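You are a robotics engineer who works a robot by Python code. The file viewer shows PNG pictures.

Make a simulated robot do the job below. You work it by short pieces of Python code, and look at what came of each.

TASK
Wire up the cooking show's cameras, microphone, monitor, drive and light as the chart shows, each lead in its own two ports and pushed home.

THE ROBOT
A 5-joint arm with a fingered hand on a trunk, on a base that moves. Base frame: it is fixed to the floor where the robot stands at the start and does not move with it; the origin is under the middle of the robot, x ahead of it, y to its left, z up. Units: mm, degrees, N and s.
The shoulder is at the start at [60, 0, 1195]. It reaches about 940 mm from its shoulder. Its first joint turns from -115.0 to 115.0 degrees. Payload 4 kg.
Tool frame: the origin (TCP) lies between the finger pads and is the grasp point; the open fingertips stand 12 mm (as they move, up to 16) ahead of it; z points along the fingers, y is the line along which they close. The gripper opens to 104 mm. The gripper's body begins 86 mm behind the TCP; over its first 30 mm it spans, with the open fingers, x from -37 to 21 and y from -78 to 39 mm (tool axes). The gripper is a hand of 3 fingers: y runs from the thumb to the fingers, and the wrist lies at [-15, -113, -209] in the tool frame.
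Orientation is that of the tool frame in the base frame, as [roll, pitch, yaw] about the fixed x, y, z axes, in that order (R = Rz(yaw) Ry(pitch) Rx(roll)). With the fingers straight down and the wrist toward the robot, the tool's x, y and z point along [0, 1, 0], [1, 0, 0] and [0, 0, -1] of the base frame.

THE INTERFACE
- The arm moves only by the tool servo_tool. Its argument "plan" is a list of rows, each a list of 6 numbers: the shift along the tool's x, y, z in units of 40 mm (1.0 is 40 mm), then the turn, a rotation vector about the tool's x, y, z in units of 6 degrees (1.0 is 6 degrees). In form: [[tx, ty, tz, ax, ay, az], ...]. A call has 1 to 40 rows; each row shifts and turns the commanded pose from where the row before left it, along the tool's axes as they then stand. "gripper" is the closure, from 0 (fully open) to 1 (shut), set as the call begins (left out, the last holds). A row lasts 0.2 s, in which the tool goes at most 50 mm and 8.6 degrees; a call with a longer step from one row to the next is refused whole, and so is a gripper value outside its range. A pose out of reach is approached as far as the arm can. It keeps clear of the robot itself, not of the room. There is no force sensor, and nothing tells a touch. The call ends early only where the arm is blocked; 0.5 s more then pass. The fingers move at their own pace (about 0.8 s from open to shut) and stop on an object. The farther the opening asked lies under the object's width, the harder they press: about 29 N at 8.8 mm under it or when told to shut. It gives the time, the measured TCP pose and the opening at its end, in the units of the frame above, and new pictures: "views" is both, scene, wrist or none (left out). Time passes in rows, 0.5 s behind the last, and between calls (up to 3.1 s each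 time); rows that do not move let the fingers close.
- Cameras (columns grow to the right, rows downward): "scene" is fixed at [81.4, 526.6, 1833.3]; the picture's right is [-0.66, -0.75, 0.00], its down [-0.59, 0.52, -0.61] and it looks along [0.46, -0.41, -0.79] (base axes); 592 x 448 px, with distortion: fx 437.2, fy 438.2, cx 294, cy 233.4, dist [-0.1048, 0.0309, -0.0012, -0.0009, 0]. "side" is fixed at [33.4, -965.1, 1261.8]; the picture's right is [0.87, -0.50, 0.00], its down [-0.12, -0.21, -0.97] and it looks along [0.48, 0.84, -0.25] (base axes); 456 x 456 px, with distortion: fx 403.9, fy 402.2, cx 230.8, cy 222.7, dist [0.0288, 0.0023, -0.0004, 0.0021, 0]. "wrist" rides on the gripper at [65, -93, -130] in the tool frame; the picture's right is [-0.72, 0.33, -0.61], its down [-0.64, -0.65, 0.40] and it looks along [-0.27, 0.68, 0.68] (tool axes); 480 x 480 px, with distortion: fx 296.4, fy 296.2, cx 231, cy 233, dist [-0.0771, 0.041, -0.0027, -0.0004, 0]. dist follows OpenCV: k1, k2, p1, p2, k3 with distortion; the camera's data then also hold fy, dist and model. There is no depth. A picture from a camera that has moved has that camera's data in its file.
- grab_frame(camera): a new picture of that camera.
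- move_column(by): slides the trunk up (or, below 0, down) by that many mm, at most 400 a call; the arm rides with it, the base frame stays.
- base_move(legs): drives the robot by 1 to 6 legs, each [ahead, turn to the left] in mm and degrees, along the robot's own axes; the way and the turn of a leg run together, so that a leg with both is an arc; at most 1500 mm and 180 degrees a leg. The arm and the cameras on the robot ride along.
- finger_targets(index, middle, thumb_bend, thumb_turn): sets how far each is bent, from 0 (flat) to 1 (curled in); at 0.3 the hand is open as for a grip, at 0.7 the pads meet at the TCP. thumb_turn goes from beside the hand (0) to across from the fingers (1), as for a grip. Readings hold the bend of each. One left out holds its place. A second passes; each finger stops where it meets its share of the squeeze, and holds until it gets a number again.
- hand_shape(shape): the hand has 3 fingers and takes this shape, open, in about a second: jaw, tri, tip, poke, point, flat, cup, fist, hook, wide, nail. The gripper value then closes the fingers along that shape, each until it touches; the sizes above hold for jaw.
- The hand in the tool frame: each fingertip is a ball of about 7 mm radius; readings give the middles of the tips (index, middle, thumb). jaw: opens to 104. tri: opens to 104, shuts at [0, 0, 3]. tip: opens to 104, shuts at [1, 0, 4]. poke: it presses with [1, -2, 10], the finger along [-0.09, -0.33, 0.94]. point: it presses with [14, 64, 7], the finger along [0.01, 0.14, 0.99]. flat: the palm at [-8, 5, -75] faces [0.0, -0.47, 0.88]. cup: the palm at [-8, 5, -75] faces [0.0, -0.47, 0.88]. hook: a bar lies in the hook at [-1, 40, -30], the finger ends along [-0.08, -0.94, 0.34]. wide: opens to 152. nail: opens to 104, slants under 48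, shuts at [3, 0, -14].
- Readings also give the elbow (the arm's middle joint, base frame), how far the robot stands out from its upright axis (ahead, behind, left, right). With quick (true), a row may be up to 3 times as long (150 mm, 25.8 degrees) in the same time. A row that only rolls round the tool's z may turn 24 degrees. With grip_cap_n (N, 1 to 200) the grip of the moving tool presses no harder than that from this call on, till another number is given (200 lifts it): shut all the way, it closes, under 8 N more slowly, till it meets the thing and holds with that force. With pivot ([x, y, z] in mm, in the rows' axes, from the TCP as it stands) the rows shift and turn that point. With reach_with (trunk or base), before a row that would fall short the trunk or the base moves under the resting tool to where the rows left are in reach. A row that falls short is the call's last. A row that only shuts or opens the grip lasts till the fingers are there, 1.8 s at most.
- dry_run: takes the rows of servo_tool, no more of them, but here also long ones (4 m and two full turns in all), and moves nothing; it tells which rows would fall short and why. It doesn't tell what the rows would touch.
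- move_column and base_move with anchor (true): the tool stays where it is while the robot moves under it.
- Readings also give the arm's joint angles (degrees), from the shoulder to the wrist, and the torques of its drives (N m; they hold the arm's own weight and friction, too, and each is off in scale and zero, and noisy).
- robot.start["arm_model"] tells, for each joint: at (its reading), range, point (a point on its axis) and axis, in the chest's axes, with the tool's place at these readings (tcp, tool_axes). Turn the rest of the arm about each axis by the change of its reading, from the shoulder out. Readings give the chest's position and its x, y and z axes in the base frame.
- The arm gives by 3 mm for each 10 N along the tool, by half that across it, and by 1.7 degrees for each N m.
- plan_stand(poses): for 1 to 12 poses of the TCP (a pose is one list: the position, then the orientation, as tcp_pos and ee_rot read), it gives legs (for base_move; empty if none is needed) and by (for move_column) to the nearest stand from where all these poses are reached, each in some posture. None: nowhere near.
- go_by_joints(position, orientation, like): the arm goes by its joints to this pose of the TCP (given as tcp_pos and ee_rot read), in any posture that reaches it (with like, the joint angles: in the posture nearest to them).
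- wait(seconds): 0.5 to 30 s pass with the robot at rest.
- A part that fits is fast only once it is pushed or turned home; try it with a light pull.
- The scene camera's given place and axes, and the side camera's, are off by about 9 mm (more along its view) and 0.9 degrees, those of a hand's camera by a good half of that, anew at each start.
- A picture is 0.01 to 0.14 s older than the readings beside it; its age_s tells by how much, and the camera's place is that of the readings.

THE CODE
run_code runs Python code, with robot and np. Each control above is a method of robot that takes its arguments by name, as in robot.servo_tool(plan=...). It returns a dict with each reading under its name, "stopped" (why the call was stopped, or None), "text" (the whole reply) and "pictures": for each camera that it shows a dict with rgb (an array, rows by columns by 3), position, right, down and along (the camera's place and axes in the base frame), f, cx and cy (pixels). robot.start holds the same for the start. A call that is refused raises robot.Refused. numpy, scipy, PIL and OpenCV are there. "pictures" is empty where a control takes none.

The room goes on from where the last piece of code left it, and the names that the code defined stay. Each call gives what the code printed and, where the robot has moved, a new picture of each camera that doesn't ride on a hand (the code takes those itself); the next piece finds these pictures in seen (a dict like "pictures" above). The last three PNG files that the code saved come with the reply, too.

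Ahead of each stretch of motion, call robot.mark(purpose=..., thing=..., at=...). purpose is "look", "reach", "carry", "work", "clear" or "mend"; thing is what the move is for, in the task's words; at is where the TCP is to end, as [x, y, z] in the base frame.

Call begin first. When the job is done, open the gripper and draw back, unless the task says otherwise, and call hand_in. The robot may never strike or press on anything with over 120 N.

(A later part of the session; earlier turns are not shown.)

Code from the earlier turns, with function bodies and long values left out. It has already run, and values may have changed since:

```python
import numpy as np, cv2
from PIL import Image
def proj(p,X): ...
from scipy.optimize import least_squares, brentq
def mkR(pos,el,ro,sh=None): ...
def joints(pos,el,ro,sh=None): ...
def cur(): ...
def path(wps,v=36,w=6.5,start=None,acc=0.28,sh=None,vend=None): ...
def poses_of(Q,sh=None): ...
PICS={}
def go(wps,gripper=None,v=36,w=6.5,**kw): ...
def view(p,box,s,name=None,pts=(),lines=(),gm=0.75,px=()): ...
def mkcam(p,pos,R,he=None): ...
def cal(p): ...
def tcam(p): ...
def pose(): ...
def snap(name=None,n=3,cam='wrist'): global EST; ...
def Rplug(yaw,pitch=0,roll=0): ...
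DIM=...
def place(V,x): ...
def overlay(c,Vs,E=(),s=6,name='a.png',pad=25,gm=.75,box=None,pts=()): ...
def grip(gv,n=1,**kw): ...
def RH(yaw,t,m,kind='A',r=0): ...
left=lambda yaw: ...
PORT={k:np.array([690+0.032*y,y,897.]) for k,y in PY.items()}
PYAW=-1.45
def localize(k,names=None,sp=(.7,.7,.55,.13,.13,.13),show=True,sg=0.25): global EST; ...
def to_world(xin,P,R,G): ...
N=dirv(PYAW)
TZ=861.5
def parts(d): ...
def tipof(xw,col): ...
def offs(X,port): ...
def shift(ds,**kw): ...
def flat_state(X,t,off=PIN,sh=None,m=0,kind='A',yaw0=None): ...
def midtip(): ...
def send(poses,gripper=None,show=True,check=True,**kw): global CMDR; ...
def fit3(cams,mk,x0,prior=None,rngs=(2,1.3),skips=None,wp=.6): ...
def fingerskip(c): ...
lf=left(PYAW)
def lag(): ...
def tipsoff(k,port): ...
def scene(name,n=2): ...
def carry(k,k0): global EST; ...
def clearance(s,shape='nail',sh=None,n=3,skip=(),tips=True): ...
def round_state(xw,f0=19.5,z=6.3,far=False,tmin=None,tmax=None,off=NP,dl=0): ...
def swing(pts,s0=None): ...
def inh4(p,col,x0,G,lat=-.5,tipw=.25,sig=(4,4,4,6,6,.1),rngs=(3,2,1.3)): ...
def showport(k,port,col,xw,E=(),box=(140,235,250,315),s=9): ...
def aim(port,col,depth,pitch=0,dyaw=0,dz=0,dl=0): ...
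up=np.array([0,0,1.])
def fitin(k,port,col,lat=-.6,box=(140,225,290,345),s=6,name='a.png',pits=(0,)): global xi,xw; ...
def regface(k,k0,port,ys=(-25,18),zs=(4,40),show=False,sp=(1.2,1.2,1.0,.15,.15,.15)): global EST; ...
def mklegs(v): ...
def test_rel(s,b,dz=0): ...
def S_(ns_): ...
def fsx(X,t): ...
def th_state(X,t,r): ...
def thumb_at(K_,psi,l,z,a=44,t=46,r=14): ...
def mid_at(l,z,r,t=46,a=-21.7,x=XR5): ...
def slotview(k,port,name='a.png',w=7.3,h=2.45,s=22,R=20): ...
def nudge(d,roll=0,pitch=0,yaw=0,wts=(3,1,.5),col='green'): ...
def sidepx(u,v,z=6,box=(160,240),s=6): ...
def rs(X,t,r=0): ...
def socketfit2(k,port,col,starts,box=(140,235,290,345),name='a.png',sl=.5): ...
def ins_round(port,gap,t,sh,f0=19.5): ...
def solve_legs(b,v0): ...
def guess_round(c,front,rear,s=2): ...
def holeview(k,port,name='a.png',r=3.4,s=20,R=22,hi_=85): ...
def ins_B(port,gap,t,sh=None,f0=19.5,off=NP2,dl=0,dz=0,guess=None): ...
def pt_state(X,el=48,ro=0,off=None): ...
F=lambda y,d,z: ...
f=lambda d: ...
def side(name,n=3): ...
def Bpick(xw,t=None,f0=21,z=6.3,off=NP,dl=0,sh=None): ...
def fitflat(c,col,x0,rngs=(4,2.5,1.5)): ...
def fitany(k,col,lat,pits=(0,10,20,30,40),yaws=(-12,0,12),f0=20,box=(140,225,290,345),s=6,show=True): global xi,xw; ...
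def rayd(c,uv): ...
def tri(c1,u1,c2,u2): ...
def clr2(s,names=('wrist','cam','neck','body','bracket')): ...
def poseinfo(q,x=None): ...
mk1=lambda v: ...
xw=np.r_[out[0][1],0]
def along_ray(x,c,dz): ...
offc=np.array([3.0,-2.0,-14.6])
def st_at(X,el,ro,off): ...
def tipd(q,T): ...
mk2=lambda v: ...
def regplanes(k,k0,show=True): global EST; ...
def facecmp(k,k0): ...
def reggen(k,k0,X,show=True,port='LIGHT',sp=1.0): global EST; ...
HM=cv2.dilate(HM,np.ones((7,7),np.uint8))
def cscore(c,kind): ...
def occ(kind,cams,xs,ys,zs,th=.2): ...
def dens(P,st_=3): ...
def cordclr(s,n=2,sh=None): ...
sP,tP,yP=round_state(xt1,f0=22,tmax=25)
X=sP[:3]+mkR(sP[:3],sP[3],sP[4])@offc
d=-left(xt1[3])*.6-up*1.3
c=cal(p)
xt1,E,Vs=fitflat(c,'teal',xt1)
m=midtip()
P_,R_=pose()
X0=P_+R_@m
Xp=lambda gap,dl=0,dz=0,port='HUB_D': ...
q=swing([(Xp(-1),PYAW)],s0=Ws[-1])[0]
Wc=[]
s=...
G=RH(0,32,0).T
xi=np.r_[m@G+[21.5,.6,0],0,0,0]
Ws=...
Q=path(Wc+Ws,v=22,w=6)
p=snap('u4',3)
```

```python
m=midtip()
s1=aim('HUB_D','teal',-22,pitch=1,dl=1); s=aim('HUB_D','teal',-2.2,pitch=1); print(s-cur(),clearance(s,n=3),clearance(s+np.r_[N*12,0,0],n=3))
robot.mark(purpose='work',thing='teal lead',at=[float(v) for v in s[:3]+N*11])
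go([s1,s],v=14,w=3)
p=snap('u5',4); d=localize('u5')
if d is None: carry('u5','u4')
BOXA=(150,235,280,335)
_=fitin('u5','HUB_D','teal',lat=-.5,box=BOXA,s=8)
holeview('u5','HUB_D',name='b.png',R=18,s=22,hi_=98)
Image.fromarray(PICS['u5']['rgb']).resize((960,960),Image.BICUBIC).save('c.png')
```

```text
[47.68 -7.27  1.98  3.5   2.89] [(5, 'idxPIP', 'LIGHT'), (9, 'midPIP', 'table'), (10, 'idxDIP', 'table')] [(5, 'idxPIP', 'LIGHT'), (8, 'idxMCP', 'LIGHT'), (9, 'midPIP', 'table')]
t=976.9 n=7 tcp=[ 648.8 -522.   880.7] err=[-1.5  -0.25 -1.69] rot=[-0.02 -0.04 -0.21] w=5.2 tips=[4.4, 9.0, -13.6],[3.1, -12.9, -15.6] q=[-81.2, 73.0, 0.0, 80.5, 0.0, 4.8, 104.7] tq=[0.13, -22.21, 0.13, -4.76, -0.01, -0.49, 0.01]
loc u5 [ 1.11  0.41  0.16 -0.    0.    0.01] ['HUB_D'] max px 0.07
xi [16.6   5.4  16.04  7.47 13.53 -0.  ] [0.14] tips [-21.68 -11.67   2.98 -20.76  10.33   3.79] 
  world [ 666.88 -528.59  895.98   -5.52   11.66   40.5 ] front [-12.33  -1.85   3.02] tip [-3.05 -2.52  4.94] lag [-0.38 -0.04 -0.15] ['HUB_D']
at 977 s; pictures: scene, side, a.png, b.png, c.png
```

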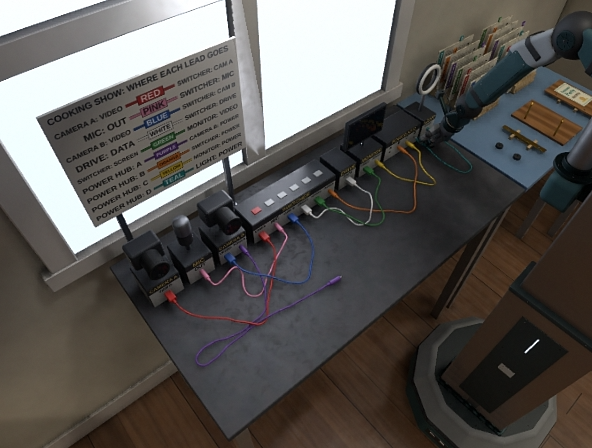

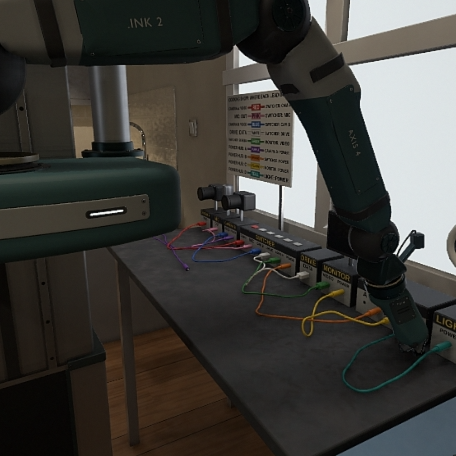

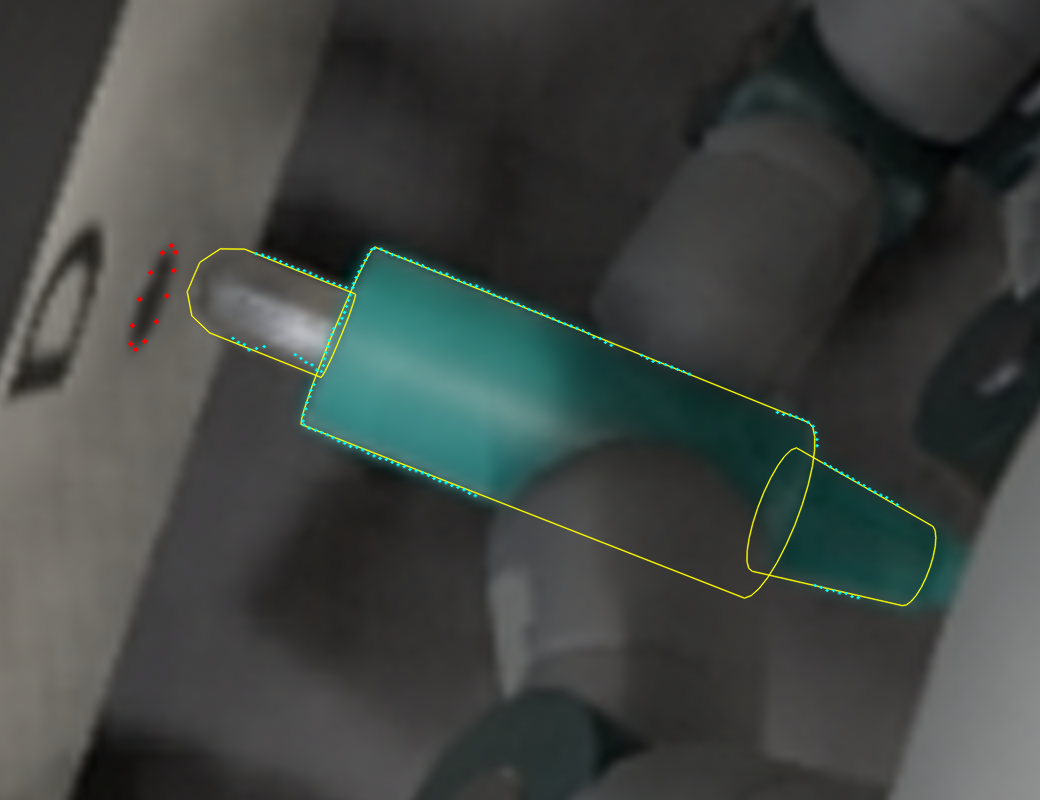

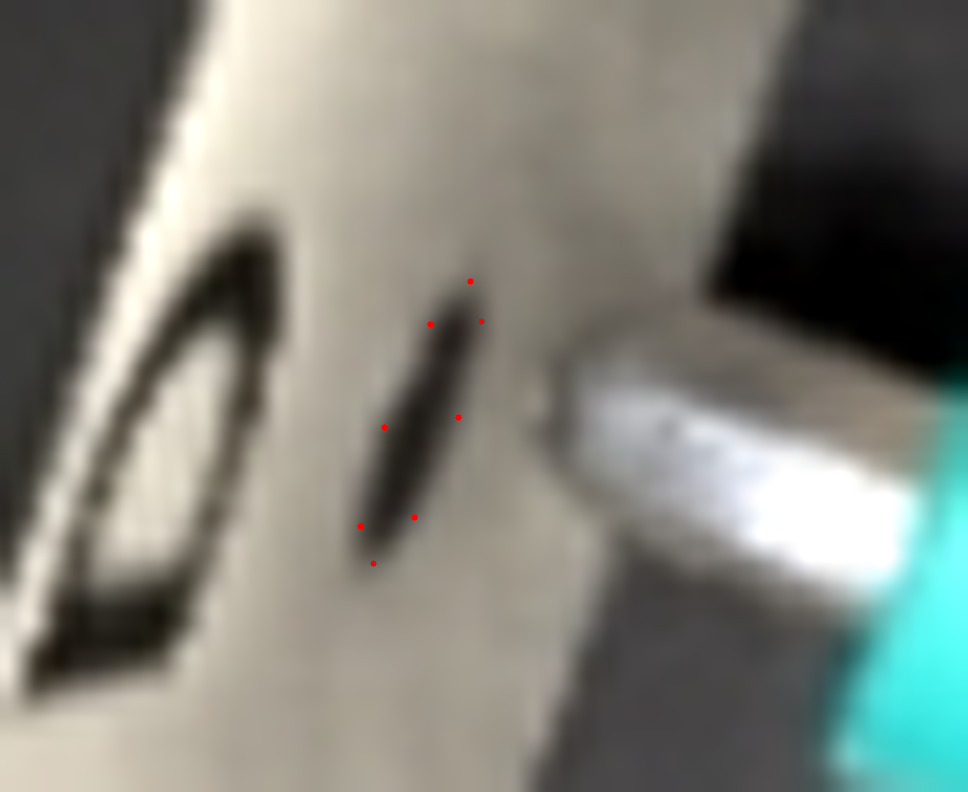

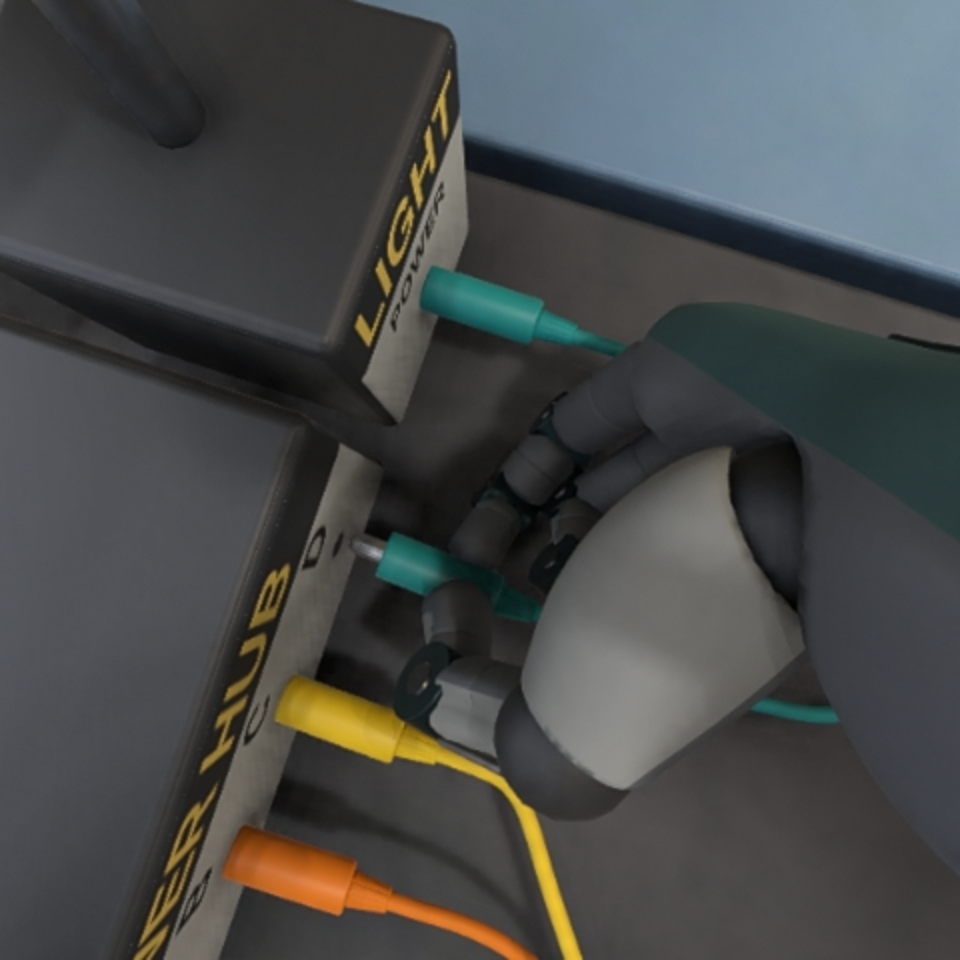

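```python
p=snap('u6',10); PICS['u6']['fit']=PICS['u5']['fit']; EST=PICS['u5']['fit']
sd_=side('sd122',10); cs=scene('sT6',10)
Vs=[place(V,xw) for V in parts(DIM['barrel'])]
bx=np.array([392,318,452,368])
im1=overlay(sd_,Vs,(),s=12,name=None,box=bx,gm=.5,pts=[PORT[k] for k in PORT]); im2=view(sd_,bx,12,gm=.5)
Image.fromarray(np.hstack([im1,im2])).save('a.png')
bx=np.array([400,120,450,165])
im1=overlay(cs,Vs,(),s=14,name=None,box=bx,gm=.5,pts=[PORT[k] for k in PORT]); im2=view(cs,bx,14,gm=.5)
Image.fromarray(np.hstack([im1,im2])).save('b.png')
Image.fromarray(np.vstack([view(cal(PICS[k]),(165,255,275,318),11,gm=.55) for k in ('u4','u6')])).save('c.png')
```

```text
at 977 s; pictures: a.png, b.png, c.png
```

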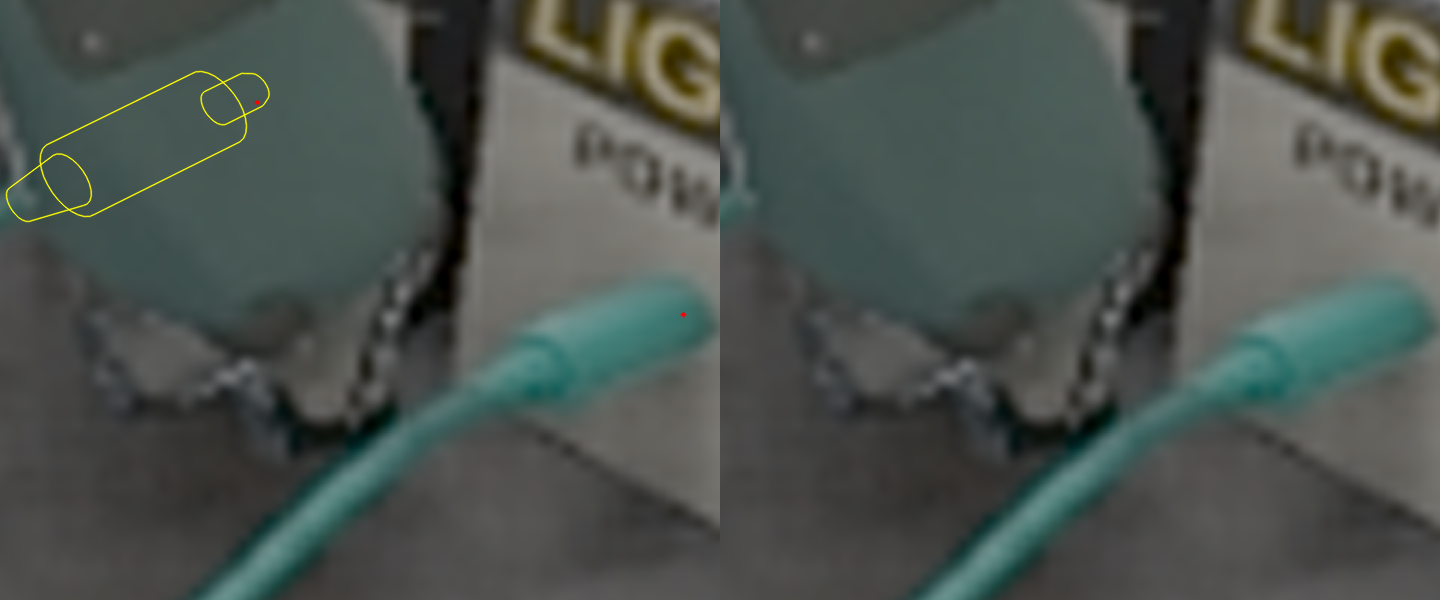

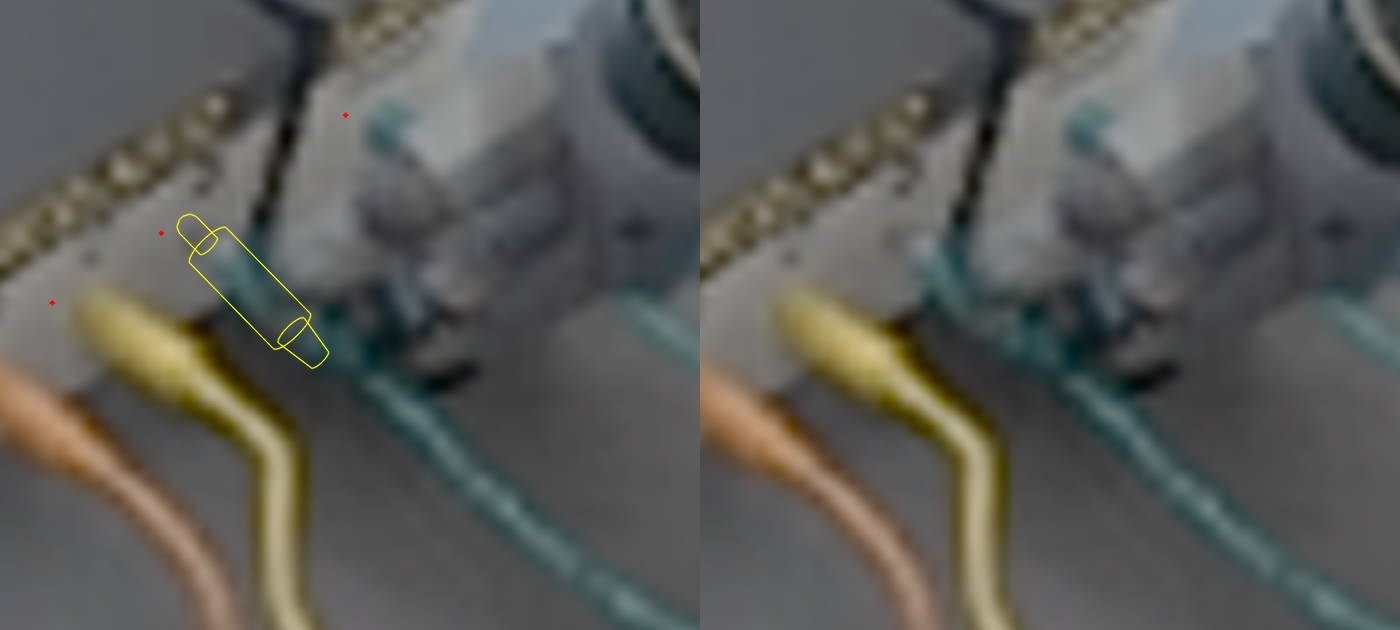

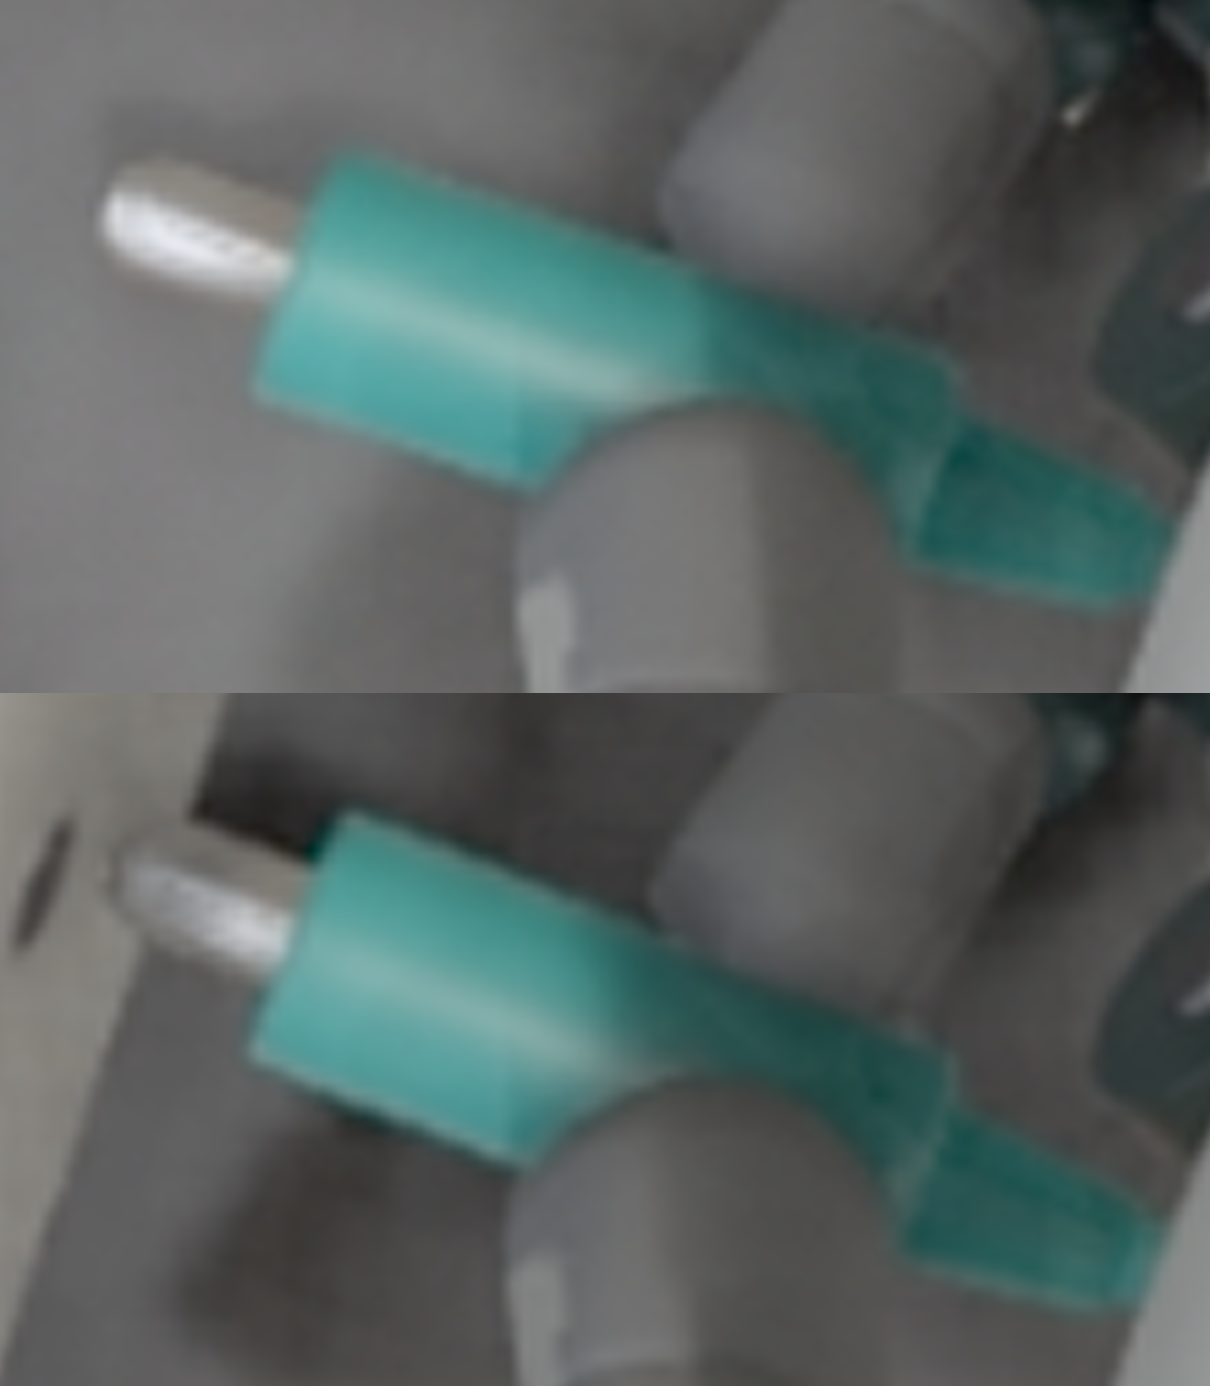

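```python
def sil_fit(k,col,x0,show=False,zs=50,dd=None,hand=True):
    """fit on the colour outline of the body and boot only (no pin)"""
    c=cal(PICS[k]); f=PICS[k]['f32'].astype(float)
    lin=f
    if col=='teal': I=(f[...,1]-f[...,0])
    else: I=(f[...,0]-f[...,2])
    return I
for k in ('u4','u6'):
    c=cal(PICS[k])
    for port,col in (('LIGHT','teal'),('HUB_C','yellow'),('HUB_B','orange')):
        x0=np.r_[PORT[port],PYAW,0]; dd=DIM['barrel']; Ps=parts(dd)
        def mk1(v):
            Vs=[place(V,np.r_[v[:5],0]) for V in Ps]; Vs[2]=place(Ps[2]*[.01,.3,.3]-[5,0,0],np.r_[v[:5],0]); return [Vs]
        x,sd,E,res=fit3([c],mk1,x0,prior=lambda v:np.r_[(v[:3]-x0[:3])/5,(v[3:5]-x0[3:5])/12],rngs=(3,2,1.3),skips=[fingerskip(tcam(PICS[k]))])
        print(k,port,offs(x[:3],port).round(1),(x[3:5]-[PYAW,0]).round(1),sd.round(1),res)
xi_u5=xi.copy()
for k in ('u4','u5','u6'):
    c=cal(PICS[k])
    for dp in (-8,0,8):
        mm=(PICS[k]['tips'][0]+PICS[k]['tips'][2])/2@G
        y0,p0=(3.6,2.9) if k=='u4' else (4,9)
        x_=np.r_[mm+Rplug(y0+dp*.7,p0+dp*.7)@[21.6,.5,-2.8],y0+dp*.7,p0+dp*.7,0]
        for rn in ((4,2.5,1.5),(2,1.5,1.2)): x_,sd,E,res,q=inh4(PICS[k],'teal',x_,G,lat=-.5,tipw=.15,sig=(6,6,6,12,12,.1),rngs=rn)
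        w=to_world(x_,c['P'],c['R'],G); print(k,dp,x_[3:5].round(1),w[3:5].round(1),offs(tipof(w,'teal'),'HUB_D').round(2),res,len(E),sd[3:5].round(1),q[:,2].round(1))
```

```text
u4 LIGHT [-0.2 -0.4 -0.4] [-2.4 -3.2] [0.3 0.2 0.4 0.5 1.1] [0.14]
u4 HUB_C [-1.1  0.1  0.7] [ 1.7 -4.7] [0.2 0.1 0.3 0.3 0.9] [0.12]
u4 HUB_B [-0.7 -0.   0.3] [ 3.9 -1.6] [0.2 0.2 0.3 0.5 0.9] [0.07]
u6 LIGHT [-0.2 -0.5 -0.3] [-1.7 -2. ] [0.1 0.2 0.6 0.6 1.5] [0.13]
u6 HUB_C [-0.7 -0.7  3.1] [-0.4  1.2] [0.1 0.2 0.6 0.5 1.3] [0.13]
u6 HUB_B [-0.4 -0.9  2.2] [1.1 3. ] [0.1 0.3 0.4 0.7 1.1] [0.12]
u4 -8 [3.6 2.9] [1.2 4.3] [-50.54   7.58  -0.32] [0.07] 204 [0.6 0.8] [2.3 2.5]
u4 0 [3.6 2.9] [1.2 4.3] [-50.54   7.58  -0.32] [0.07] 204 [0.6 0.8] [2.3 2.5]
u4 8 [3.6 2.9] [1.2 4.3] [-50.54   7.58  -0.31] [0.07] 204 [0.6 0.8] [2.3 2.5]
u5 -8 [ 7.4 13.5] [-5.5 11.6] [-3.05 -2.51  4.92] [0.15] 168 [0.9 1.2] [3.  3.8]
u5 0 [ 7.5 13.6] [-5.5 11.7] [-3.06 -2.52  4.96] [0.15] 168 [0.9 1.3] [3.  3.8]
u5 8 [ 7.4 13.5] [-5.5 11.6] [-3.05 -2.51  4.91] [0.15] 168 [0.9 1.2] [3.  3.8]
u6 -8 [ 7.1 13. ] [-5.5 11. ] [-2.93 -2.48  4.56] [0.16] 168 [0.8 1.2] [3.  3.8]
u6 0 [ 7.1 13. ] [-5.5 11. ] [-2.94 -2.49  4.58] [0.15] 168 [0.8 1.2] [3.  3.8]
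u6 8 [ 7.1 13. ] [-5.5 11. ] [-2.93 -2.49  4.57] [0.16] 168 [0.8 1.2] [3.  3.8]
at 977 s; pictures: none, as the robot has not moved
```

```python
def linpic(k,gm):
    p=dict(PICS[k]); f=PICS[k]['f32'].astype(np.float32); p['f32']=(np.clip(f,0,255)/110.)**gm*110/gm**.5
    for key in list(p):
        if key not in PICS['u1'] and key not in ('fit','ports'): print('extra',key)
    return p
print(list(PICS['u6']))
for gm in (1,1.6,2.2):
  for k in ('u4','u6'):
    p=linpic(k,gm); c=cal(p); o=[]
    for port,col in (('LIGHT','teal'),('HUB_C','yellow'),('HUB_B','orange')):
        x0=np.r_[PORT[port],PYAW,0]; dd=DIM['barrel']; Ps=parts(dd)
        def mk1(v):
            Vs=[place(V,np.r_[v[:5],0]) for V in Ps]; Vs[2]=place(Ps[2]*[.01,.3,.3]-[5,0,0],np.r_[v[:5],0]); return [Vs]
        x,sd,E,res=fit3([c],mk1,x0,prior=lambda v:np.r_[(v[:3]-x0[:3])/5,(v[3:5]-x0[3:5])/12],rngs=(3,2,1.3),skips=[fingerskip(tcam(p))])
        o.append((port,round(offs(x[:3],port)[2],1),round(x[4],1)))
    x_=xi_u5.copy() if k=='u6' else np.array([16.8,3.9,11.6,3.6,2.9,0])
    for rn in ((2.5,1.5),(2,1.5,1.2)): x_,sd,E,res,q=inh4(p,'teal',x_,G,lat=-.5,tipw=.15,sig=(6,6,6,12,12,.1),rngs=rn)
    w=to_world(x_,c['P'],c['R'],G); print(gm,k,[(a,float(b),float(d)) for a,b,d in o],x_[3:5].round(1),w[3:5].round(1),offs(tipof(w,'teal'),'HUB_D').round(2),res,len(E),q[:,2].round(1))
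```

```text
['position', 'right', 'down', 'along', 'f', 'cx', 'cy', 'fy', 'dist', 'model', 'age_s', 'rgb', 'f32', 'tcp', 'Rt', 'tips', 'st', 'fit']
1 u4 [('LIGHT', -0.4, -3.2), ('HUB_C', 0.7, -4.7), ('HUB_B', 0.3, -1.6)] [3.6 2.9] [1.2 4.3] [-50.54   7.58  -0.32] [0.07] 204 [2.3 2.5]
1 u6 [('LIGHT', -0.3, -2.0), ('HUB_C', 3.1, 1.2), ('HUB_B', 2.2, 3.0)] [ 7.2 13.1] [-5.5 11.1] [-2.95 -2.49  4.64] [0.16] 168 [3.  3.8]
1.6 u4 [('LIGHT', -0.4, -1.1), ('HUB_C', -0.8, -2.0), ('HUB_B', -0.2, -0.4)] [3.5 3. ] [1.1 4.4] [-50.58   7.55  -0.28] [0.09] 147 [2.3 2.6]
1.6 u6 [('LIGHT', -0.1, -0.7), ('HUB_C', 1.7, 1.5), ('HUB_B', 4.5, 9.6)] [ 5.3 10.7] [-5.3  8.1] [-2.55 -2.33  2.73] [0.08] 118 [3.2 4.2]
2.2 u4 [('LIGHT', -0.2, 0.6), ('HUB_C', -2.1, -0.2), ('HUB_B', -13.7, 5.6)] [3.2 3.2] [0.8 4.3] [-50.59   7.49  -0.45] [0.08] 133 [2.5 2.8]
2.2 u6 [('LIGHT', 0.2, 5.2), ('HUB_C', 0.9, 3.3), ('HUB_B', 4.9, 24.6)] [3.3 7.6] [-4.8  4.5] [-2.6  -2.07  0.68] [0.05] 99 [3.2 4.3]
at 977 s; pictures: none, as the robot has not moved
```

```python
def fitlin(k,port,col,lat=-.5,gm=2.1,box=BOXA,s=8,name='a.png',rn=((3,2,1.5),(2,1.5,1.2)),sig=(6,6,6,12,12,.1)):
    global xi,xw
    p=dict(PICS[k]); f=PICS[k]['f32'].astype(np.float32); p['f32']=(np.clip(f,0,255)/90.)**gm*110/gm**.5; c=cal(p); x_=xi.copy()
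    for r_ in rn: x_,sd,E,res,q=inh4(p,col,x_,G,lat=lat,tipw=.15,sig=sig,rngs=r_)
    xi=x_; xw=to_world(xi,c['P'],c['R'],G); print('xi',xi.round(1),res,len(E),'tips',q.ravel().round(1),'\n  world',xw[3:5].round(1),'front',offs(xw[:3],port).round(2),'tip',offs(tipof(xw,col),port).round(2),'lag',lag())
    if name: Image.fromarray(showport(k,port,col,xw,E,box=box,s=s)).save(name)
xi=x_.copy()
s=aim('HUB_D','teal',-1.6,pitch=1.5,dz=-.3); print(s-cur(),clearance(s,n=3))
go([s],v=6,w=2.2)
p=snap('u7',6); d=localize('u7')
if d is None: carry('u7','u5')
fitlin('u7','HUB_D','teal')
holeview('u7','HUB_D',name='b.png',R=18,s=22,hi_=98)
```

```text
[ 0.05  0.27  0.4   2.94 -3.67] [(4, 'idxPIP', 'LIGHT'), (10, 'idxDIP', 'table'), (10, 'midPIP', 'table')]
t=978.4 n=6 tcp=[ 649.7 -520.7  882.8] err=[0.02 0.84 1.21] rot=[-0.06 -0.11  0.14] w=5.1 tips=[4.4, 9.0, -13.6],[3.1, -12.9, -15.6] q=[-81.2, 73.1, 0.0, 78.0, 0.0, 10.0, 101.1] tq=[-0.46, -22.53, 0.22, -5.16, 0.01, -0.4, -0.02]
xi [17.1  3.8 13.8  3.4  8.5 -0. ] [0.08] 117 tips [-21.  -11.5   3.2 -21.7  10.4   4.3] 
  world [-1.8  2.3] front [-9.93  1.28  1.57] tip [-0.44  1.23  1.95] lag [-1.75 -1.23 -1.54]
at 978 s; pictures: scene, side, a.png, b.png
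```

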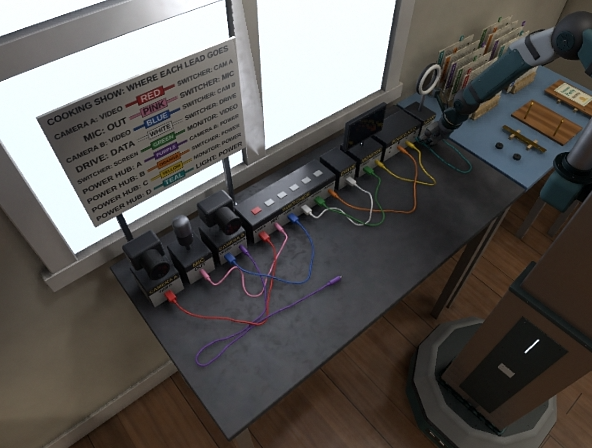

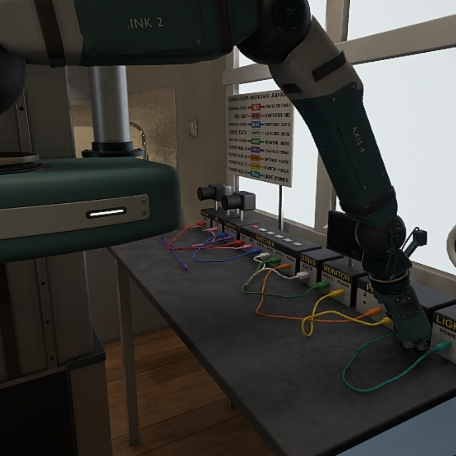

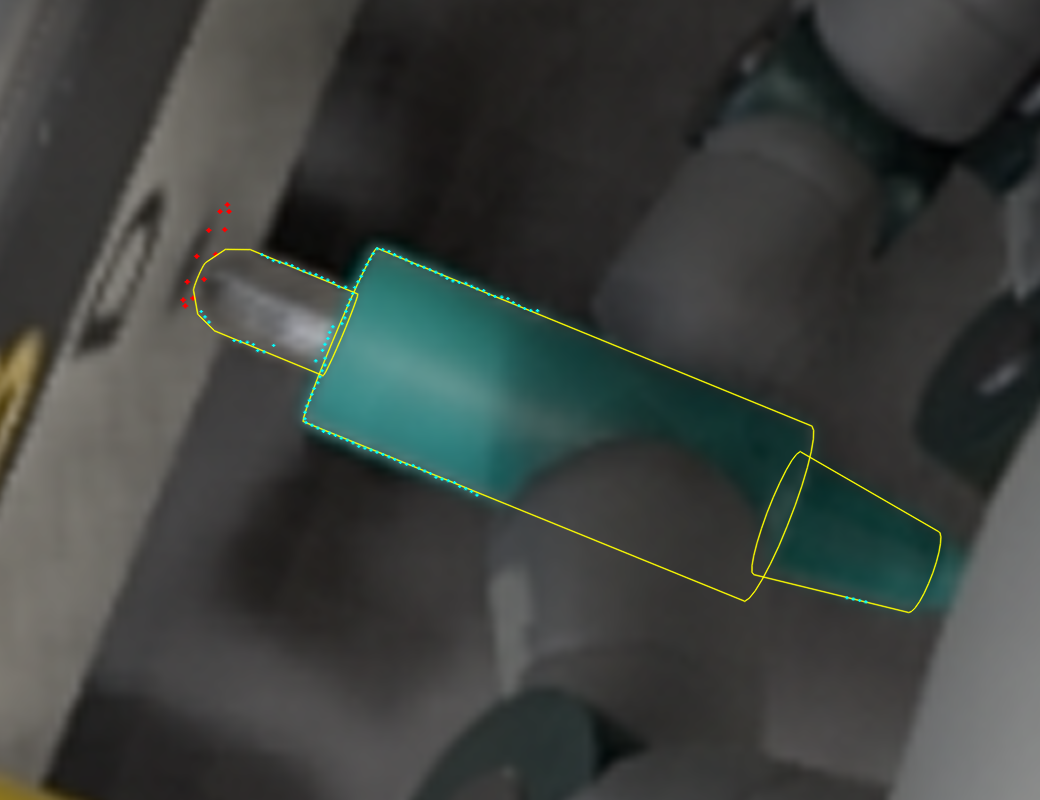

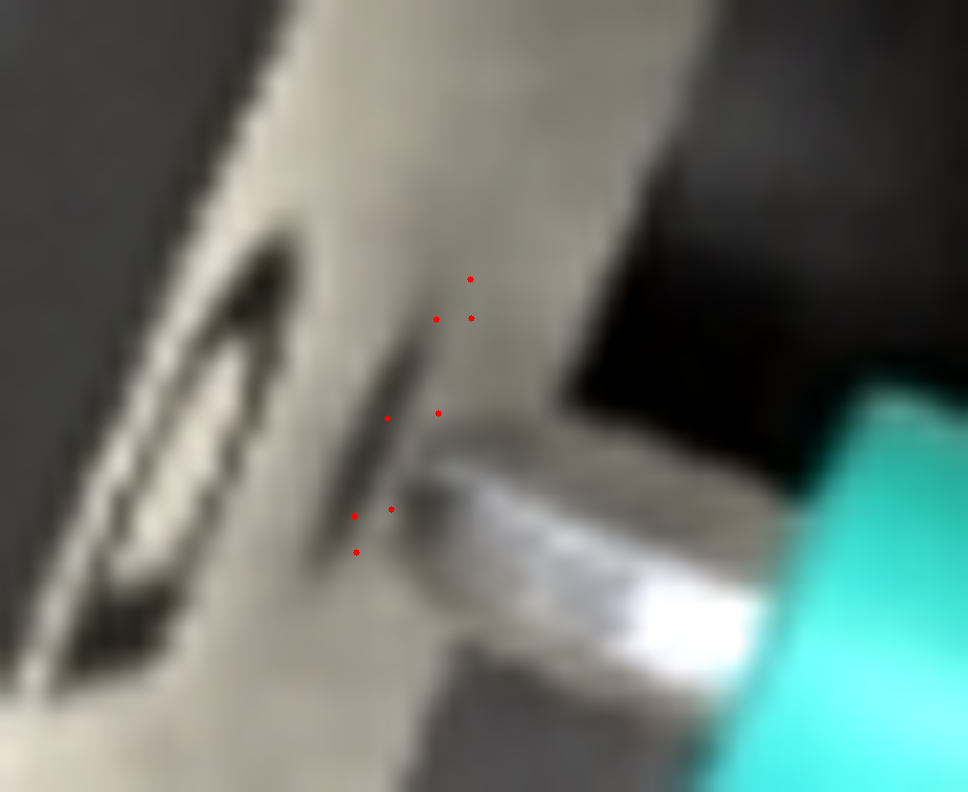

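```python
HM0=HM.copy()
HM=HM0.copy(); cv2.fillPoly(HM,[np.array([(172,262),(200,258),(280,285),(280,318),(168,292)])],1)
B=PORT['HUB_D']; BL=PORT['LIGHT']
XH=np.array([B+lf*y+up*z for y in np.r_[np.arange(-30,28,.5),np.arange(52,70,.7),np.arange(92,110,.7)] for z in np.arange(-33,48,2.)]+[B+lf*y+N*x+up*48 for y in np.arange(-34,-14,.6) for x in np.arange(-1,50,1.5)]+[B+lf*y+N*x+up*48 for y in np.arange(-14,60,2.) for x in np.arange(-1,6,.5)]
   +[BL+lf*y+up*z for y in np.r_[np.arange(-36,-10,.7),np.arange(10,37,.7)] for z in np.arange(-33,48,2.)]+[PORT[k]-N*x+lf*y for k in ('HUB_C','LIGHT') for x in np.arange(1,32,1.) for y in np.arange(-9,9,.6)])
X_=reggen('u7','u6',XH,port='HUB_D',sp=2); X_=reggen('u7','u6',XH,port='HUB_D',sp=2)
xi=x_.copy(); fitlin('u7','HUB_D','teal',sig=(6,6,6,1.5,12,.1))
holeview('u7','HUB_D',name='b.png',R=18,s=22,hi_=98); print(tipsoff('u7','HUB_D'),tipsoff('u6','HUB_D'))
```

```text
shift [-0.84 -0.94  0.14] n 12129 cost 7360 22443
shift [-0. -0. -0.] n 12267 cost 7398 7398
xi [17.   3.7 13.6  3.1  7.9 -0. ] [0.1] 118 tips [-20.9 -11.5   3.2 -21.8  10.4   4.3] 
  world [-1.7  1.7] front [-10.81   0.36   1.48] tip [-1.32  0.31  1.75] lag [-0.9  -0.28 -1.68]
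[[-31.7, -10.6, -3.8], [-32.8, 5.9, 10.7]] [[-33.2, -11.2, -6.6], [-34.2, 5.1, 8.2]]
at 978 s; pictures: scene, side, a.png, b.png
```

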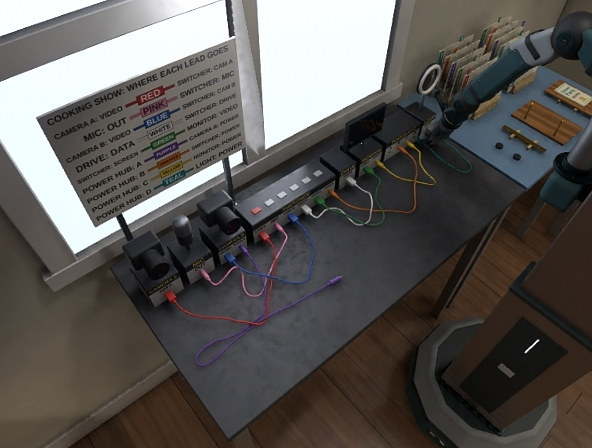

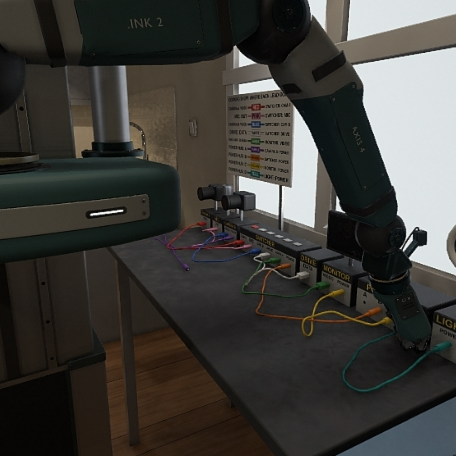

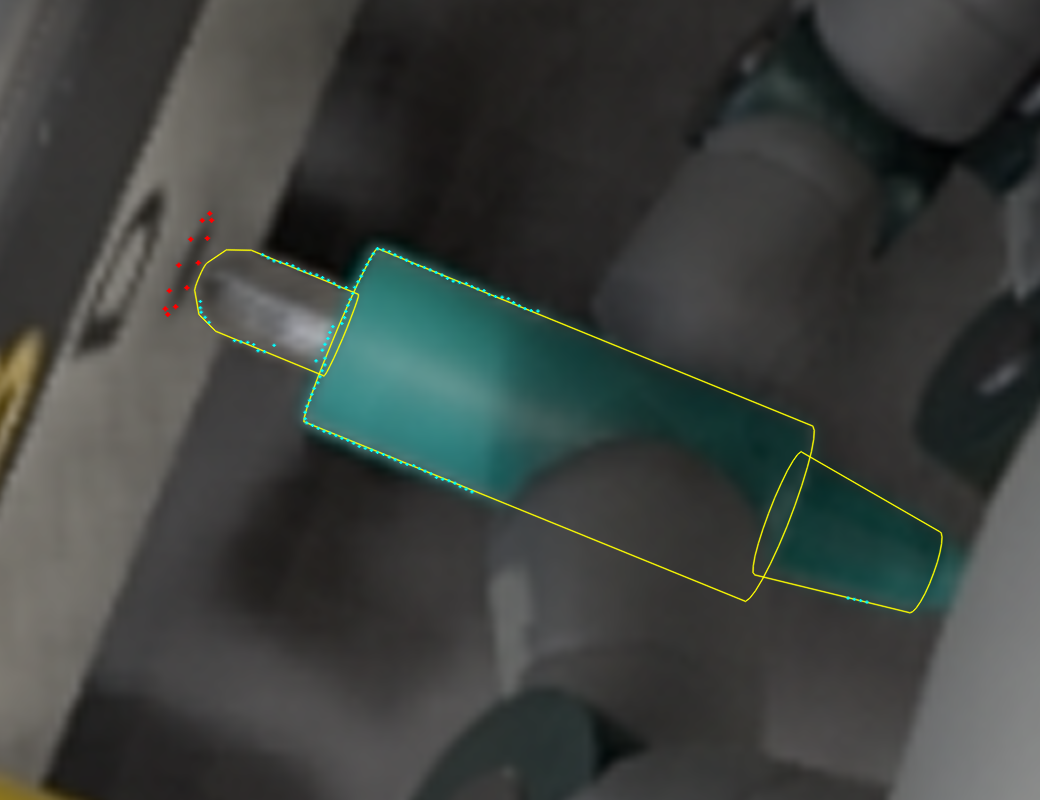

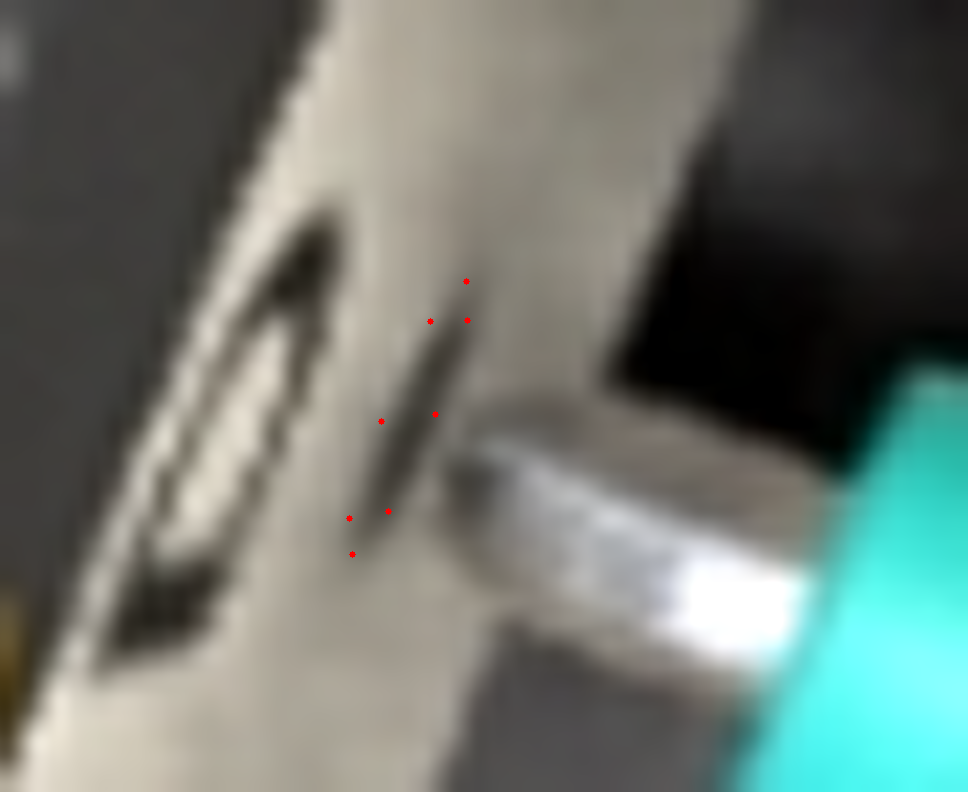

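```python
def locplugs(k,items,gm=1.5,apply=True):
    global EST
    p=dict(PICS[k]); f=PICS[k]['f32'].astype(np.float32); p['f32']=(np.clip(f,0,255)/100.)**gm*110/gm**.5
    P0,R0_=PICS[k]['fit']; c=cal(p); U=[];X=[]; Ps=parts(DIM['barrel'])
    for port in items:
        x0=np.r_[PORT[port],PYAW,0]
        def mk1(v):
            Vs=[place(V,np.r_[v[:5],0]) for V in Ps]; Vs[2]=place(Ps[2]*[.01,.3,.3]-[5,0,0],np.r_[v[:5],0]); return [Vs]
        x,sd,E,res=fit3([c],mk1,x0,prior=lambda v:np.r_[(v[:2]-x0[:2])/5,(v[2]-x0[2])/.3,(v[3]-x0[3])/5,(v[4]+.5)/.5],rngs=(3,2,1.3),skips=[fingerskip(tcam(p))])
        U.append(np.ravel(proj(c,x[:3]))); X.append(PORT[port]); print(' ',port,offs(x[:3],port).round(2),(x[3:5]-[PYAW,0]).round(1),res)
    U=np.array(U);X=np.array(X)
    r=least_squares(lambda d:np.r_[((proj(mkcam(p,P0+d,R0_),X)-U)/.3).ravel(),d/1.5],np.zeros(3)); print(k,'shift',offs(PORT[items[0]]+r.x,items[0]).round(2),(r.fun[:-3]*.3).round(2))
    if apply: PICS[k]['fit']=(P0+r.x,R0_); EST=PICS[k]['fit']
for k in ('u4','u6','u7'): locplugs(k,['LIGHT','HUB_C','HUB_B'],apply=False)
```

```text
LIGHT [ 0.09 -0.34 -0.14] [-1.4 -0.6] [0.09]
  HUB_C [-0.11  0.43 -0.31] [ 0.5 -0.8] [0.12]
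  HUB_B [-0.46  0.14 -0.03] [ 3.3 -0.5] [0.09]
u4 shift [ 0.53 -0.01 -0.43] [ 0.35  0.3   0.1  -0.35 -0.43  0.08]
  LIGHT [ 0.02 -0.37 -0.08] [-1.1 -0.4] [0.09]
  HUB_C [-0.27  0.42  0.29] [ 0.2 -0.5] [0.14]
  HUB_B [-0.3   0.21  0.38] [ 3.1 -0.2] [0.21]
u6 shift [ 0.33 -0.03 -0.84] [ 0.21  0.2   0.01 -0.38 -0.21  0.19]
  LIGHT [-0.02 -0.54  0.16] [-0.8 -0.5] [0.1]
  HUB_C [-0.61  0.36  0.31] [ 0.2 -0.6] [0.1]
  HUB_B [-0.74  0.24  0.43] [ 3.1 -0.3] [0.18]
u7 shift [ 0.6   0.09 -1.13] [ 0.7   0.43 -0.14 -0.4  -0.54  0.  ]
at 978 s; pictures: none, as the robot has not moved
```

```python
P0,R0_=PICS['u7']['fit']; PICS['u7']['fit']=(P0+N*.3-up*.7,R0_); EST=PICS['u7']['fit']
d0=-lf*.25-up*1.15
shift([d0,d0+N*1.5,d0+N*3.2,d0+N*4.8],gripper=1.0,grip_cap_n=5)
p=snap('u8',5); carry('u8','u7'); reggen('u8','u7',XH,port='HUB_D',sp=2)
fitlin('u8','HUB_D','teal',sig=(6,6,6,3,12,.1))
holeview('u8','HUB_D',name='b.png',R=18,s=22,hi_=98); print(tipsoff('u8','HUB_D'))
```

```text
t=979.5 n=4 tcp=[ 652.1 -521.   881.5] err=[-2.98  0.46 -0.17] rot=[ 0.07 -0.06 -0.16] w=4.7 tips=[4.4, 9.0, -13.6],[2.2, -13.4, -14.8] q=[-81.2, 73.7, 0.0, 76.8, 0.0, 10.6, 101.2] tq=[-0.23, -24.15, 0.29, -6.32, -0.04, -0.97, 0.13]
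shift [ 0.35  0.28 -0.09] n 11980 cost 2568 8293
xi [16.1  4.4 15.3  4.6 12.2 -0. ] [0.08] 118 tips [-20.4 -11.8   3.  -21.2  10.8   3. ] 
  world [-3.4  6. ] front [-8.    0.14  0.84] tip [ 1.44 -0.18  1.83] lag [ 0.31 -1.12 -0.61]
[[-28.2, -10.2, -6.4], [-29.8, 7.3, 7.7]]
at 980 s; pictures: scene, side, a.png, b.png
```

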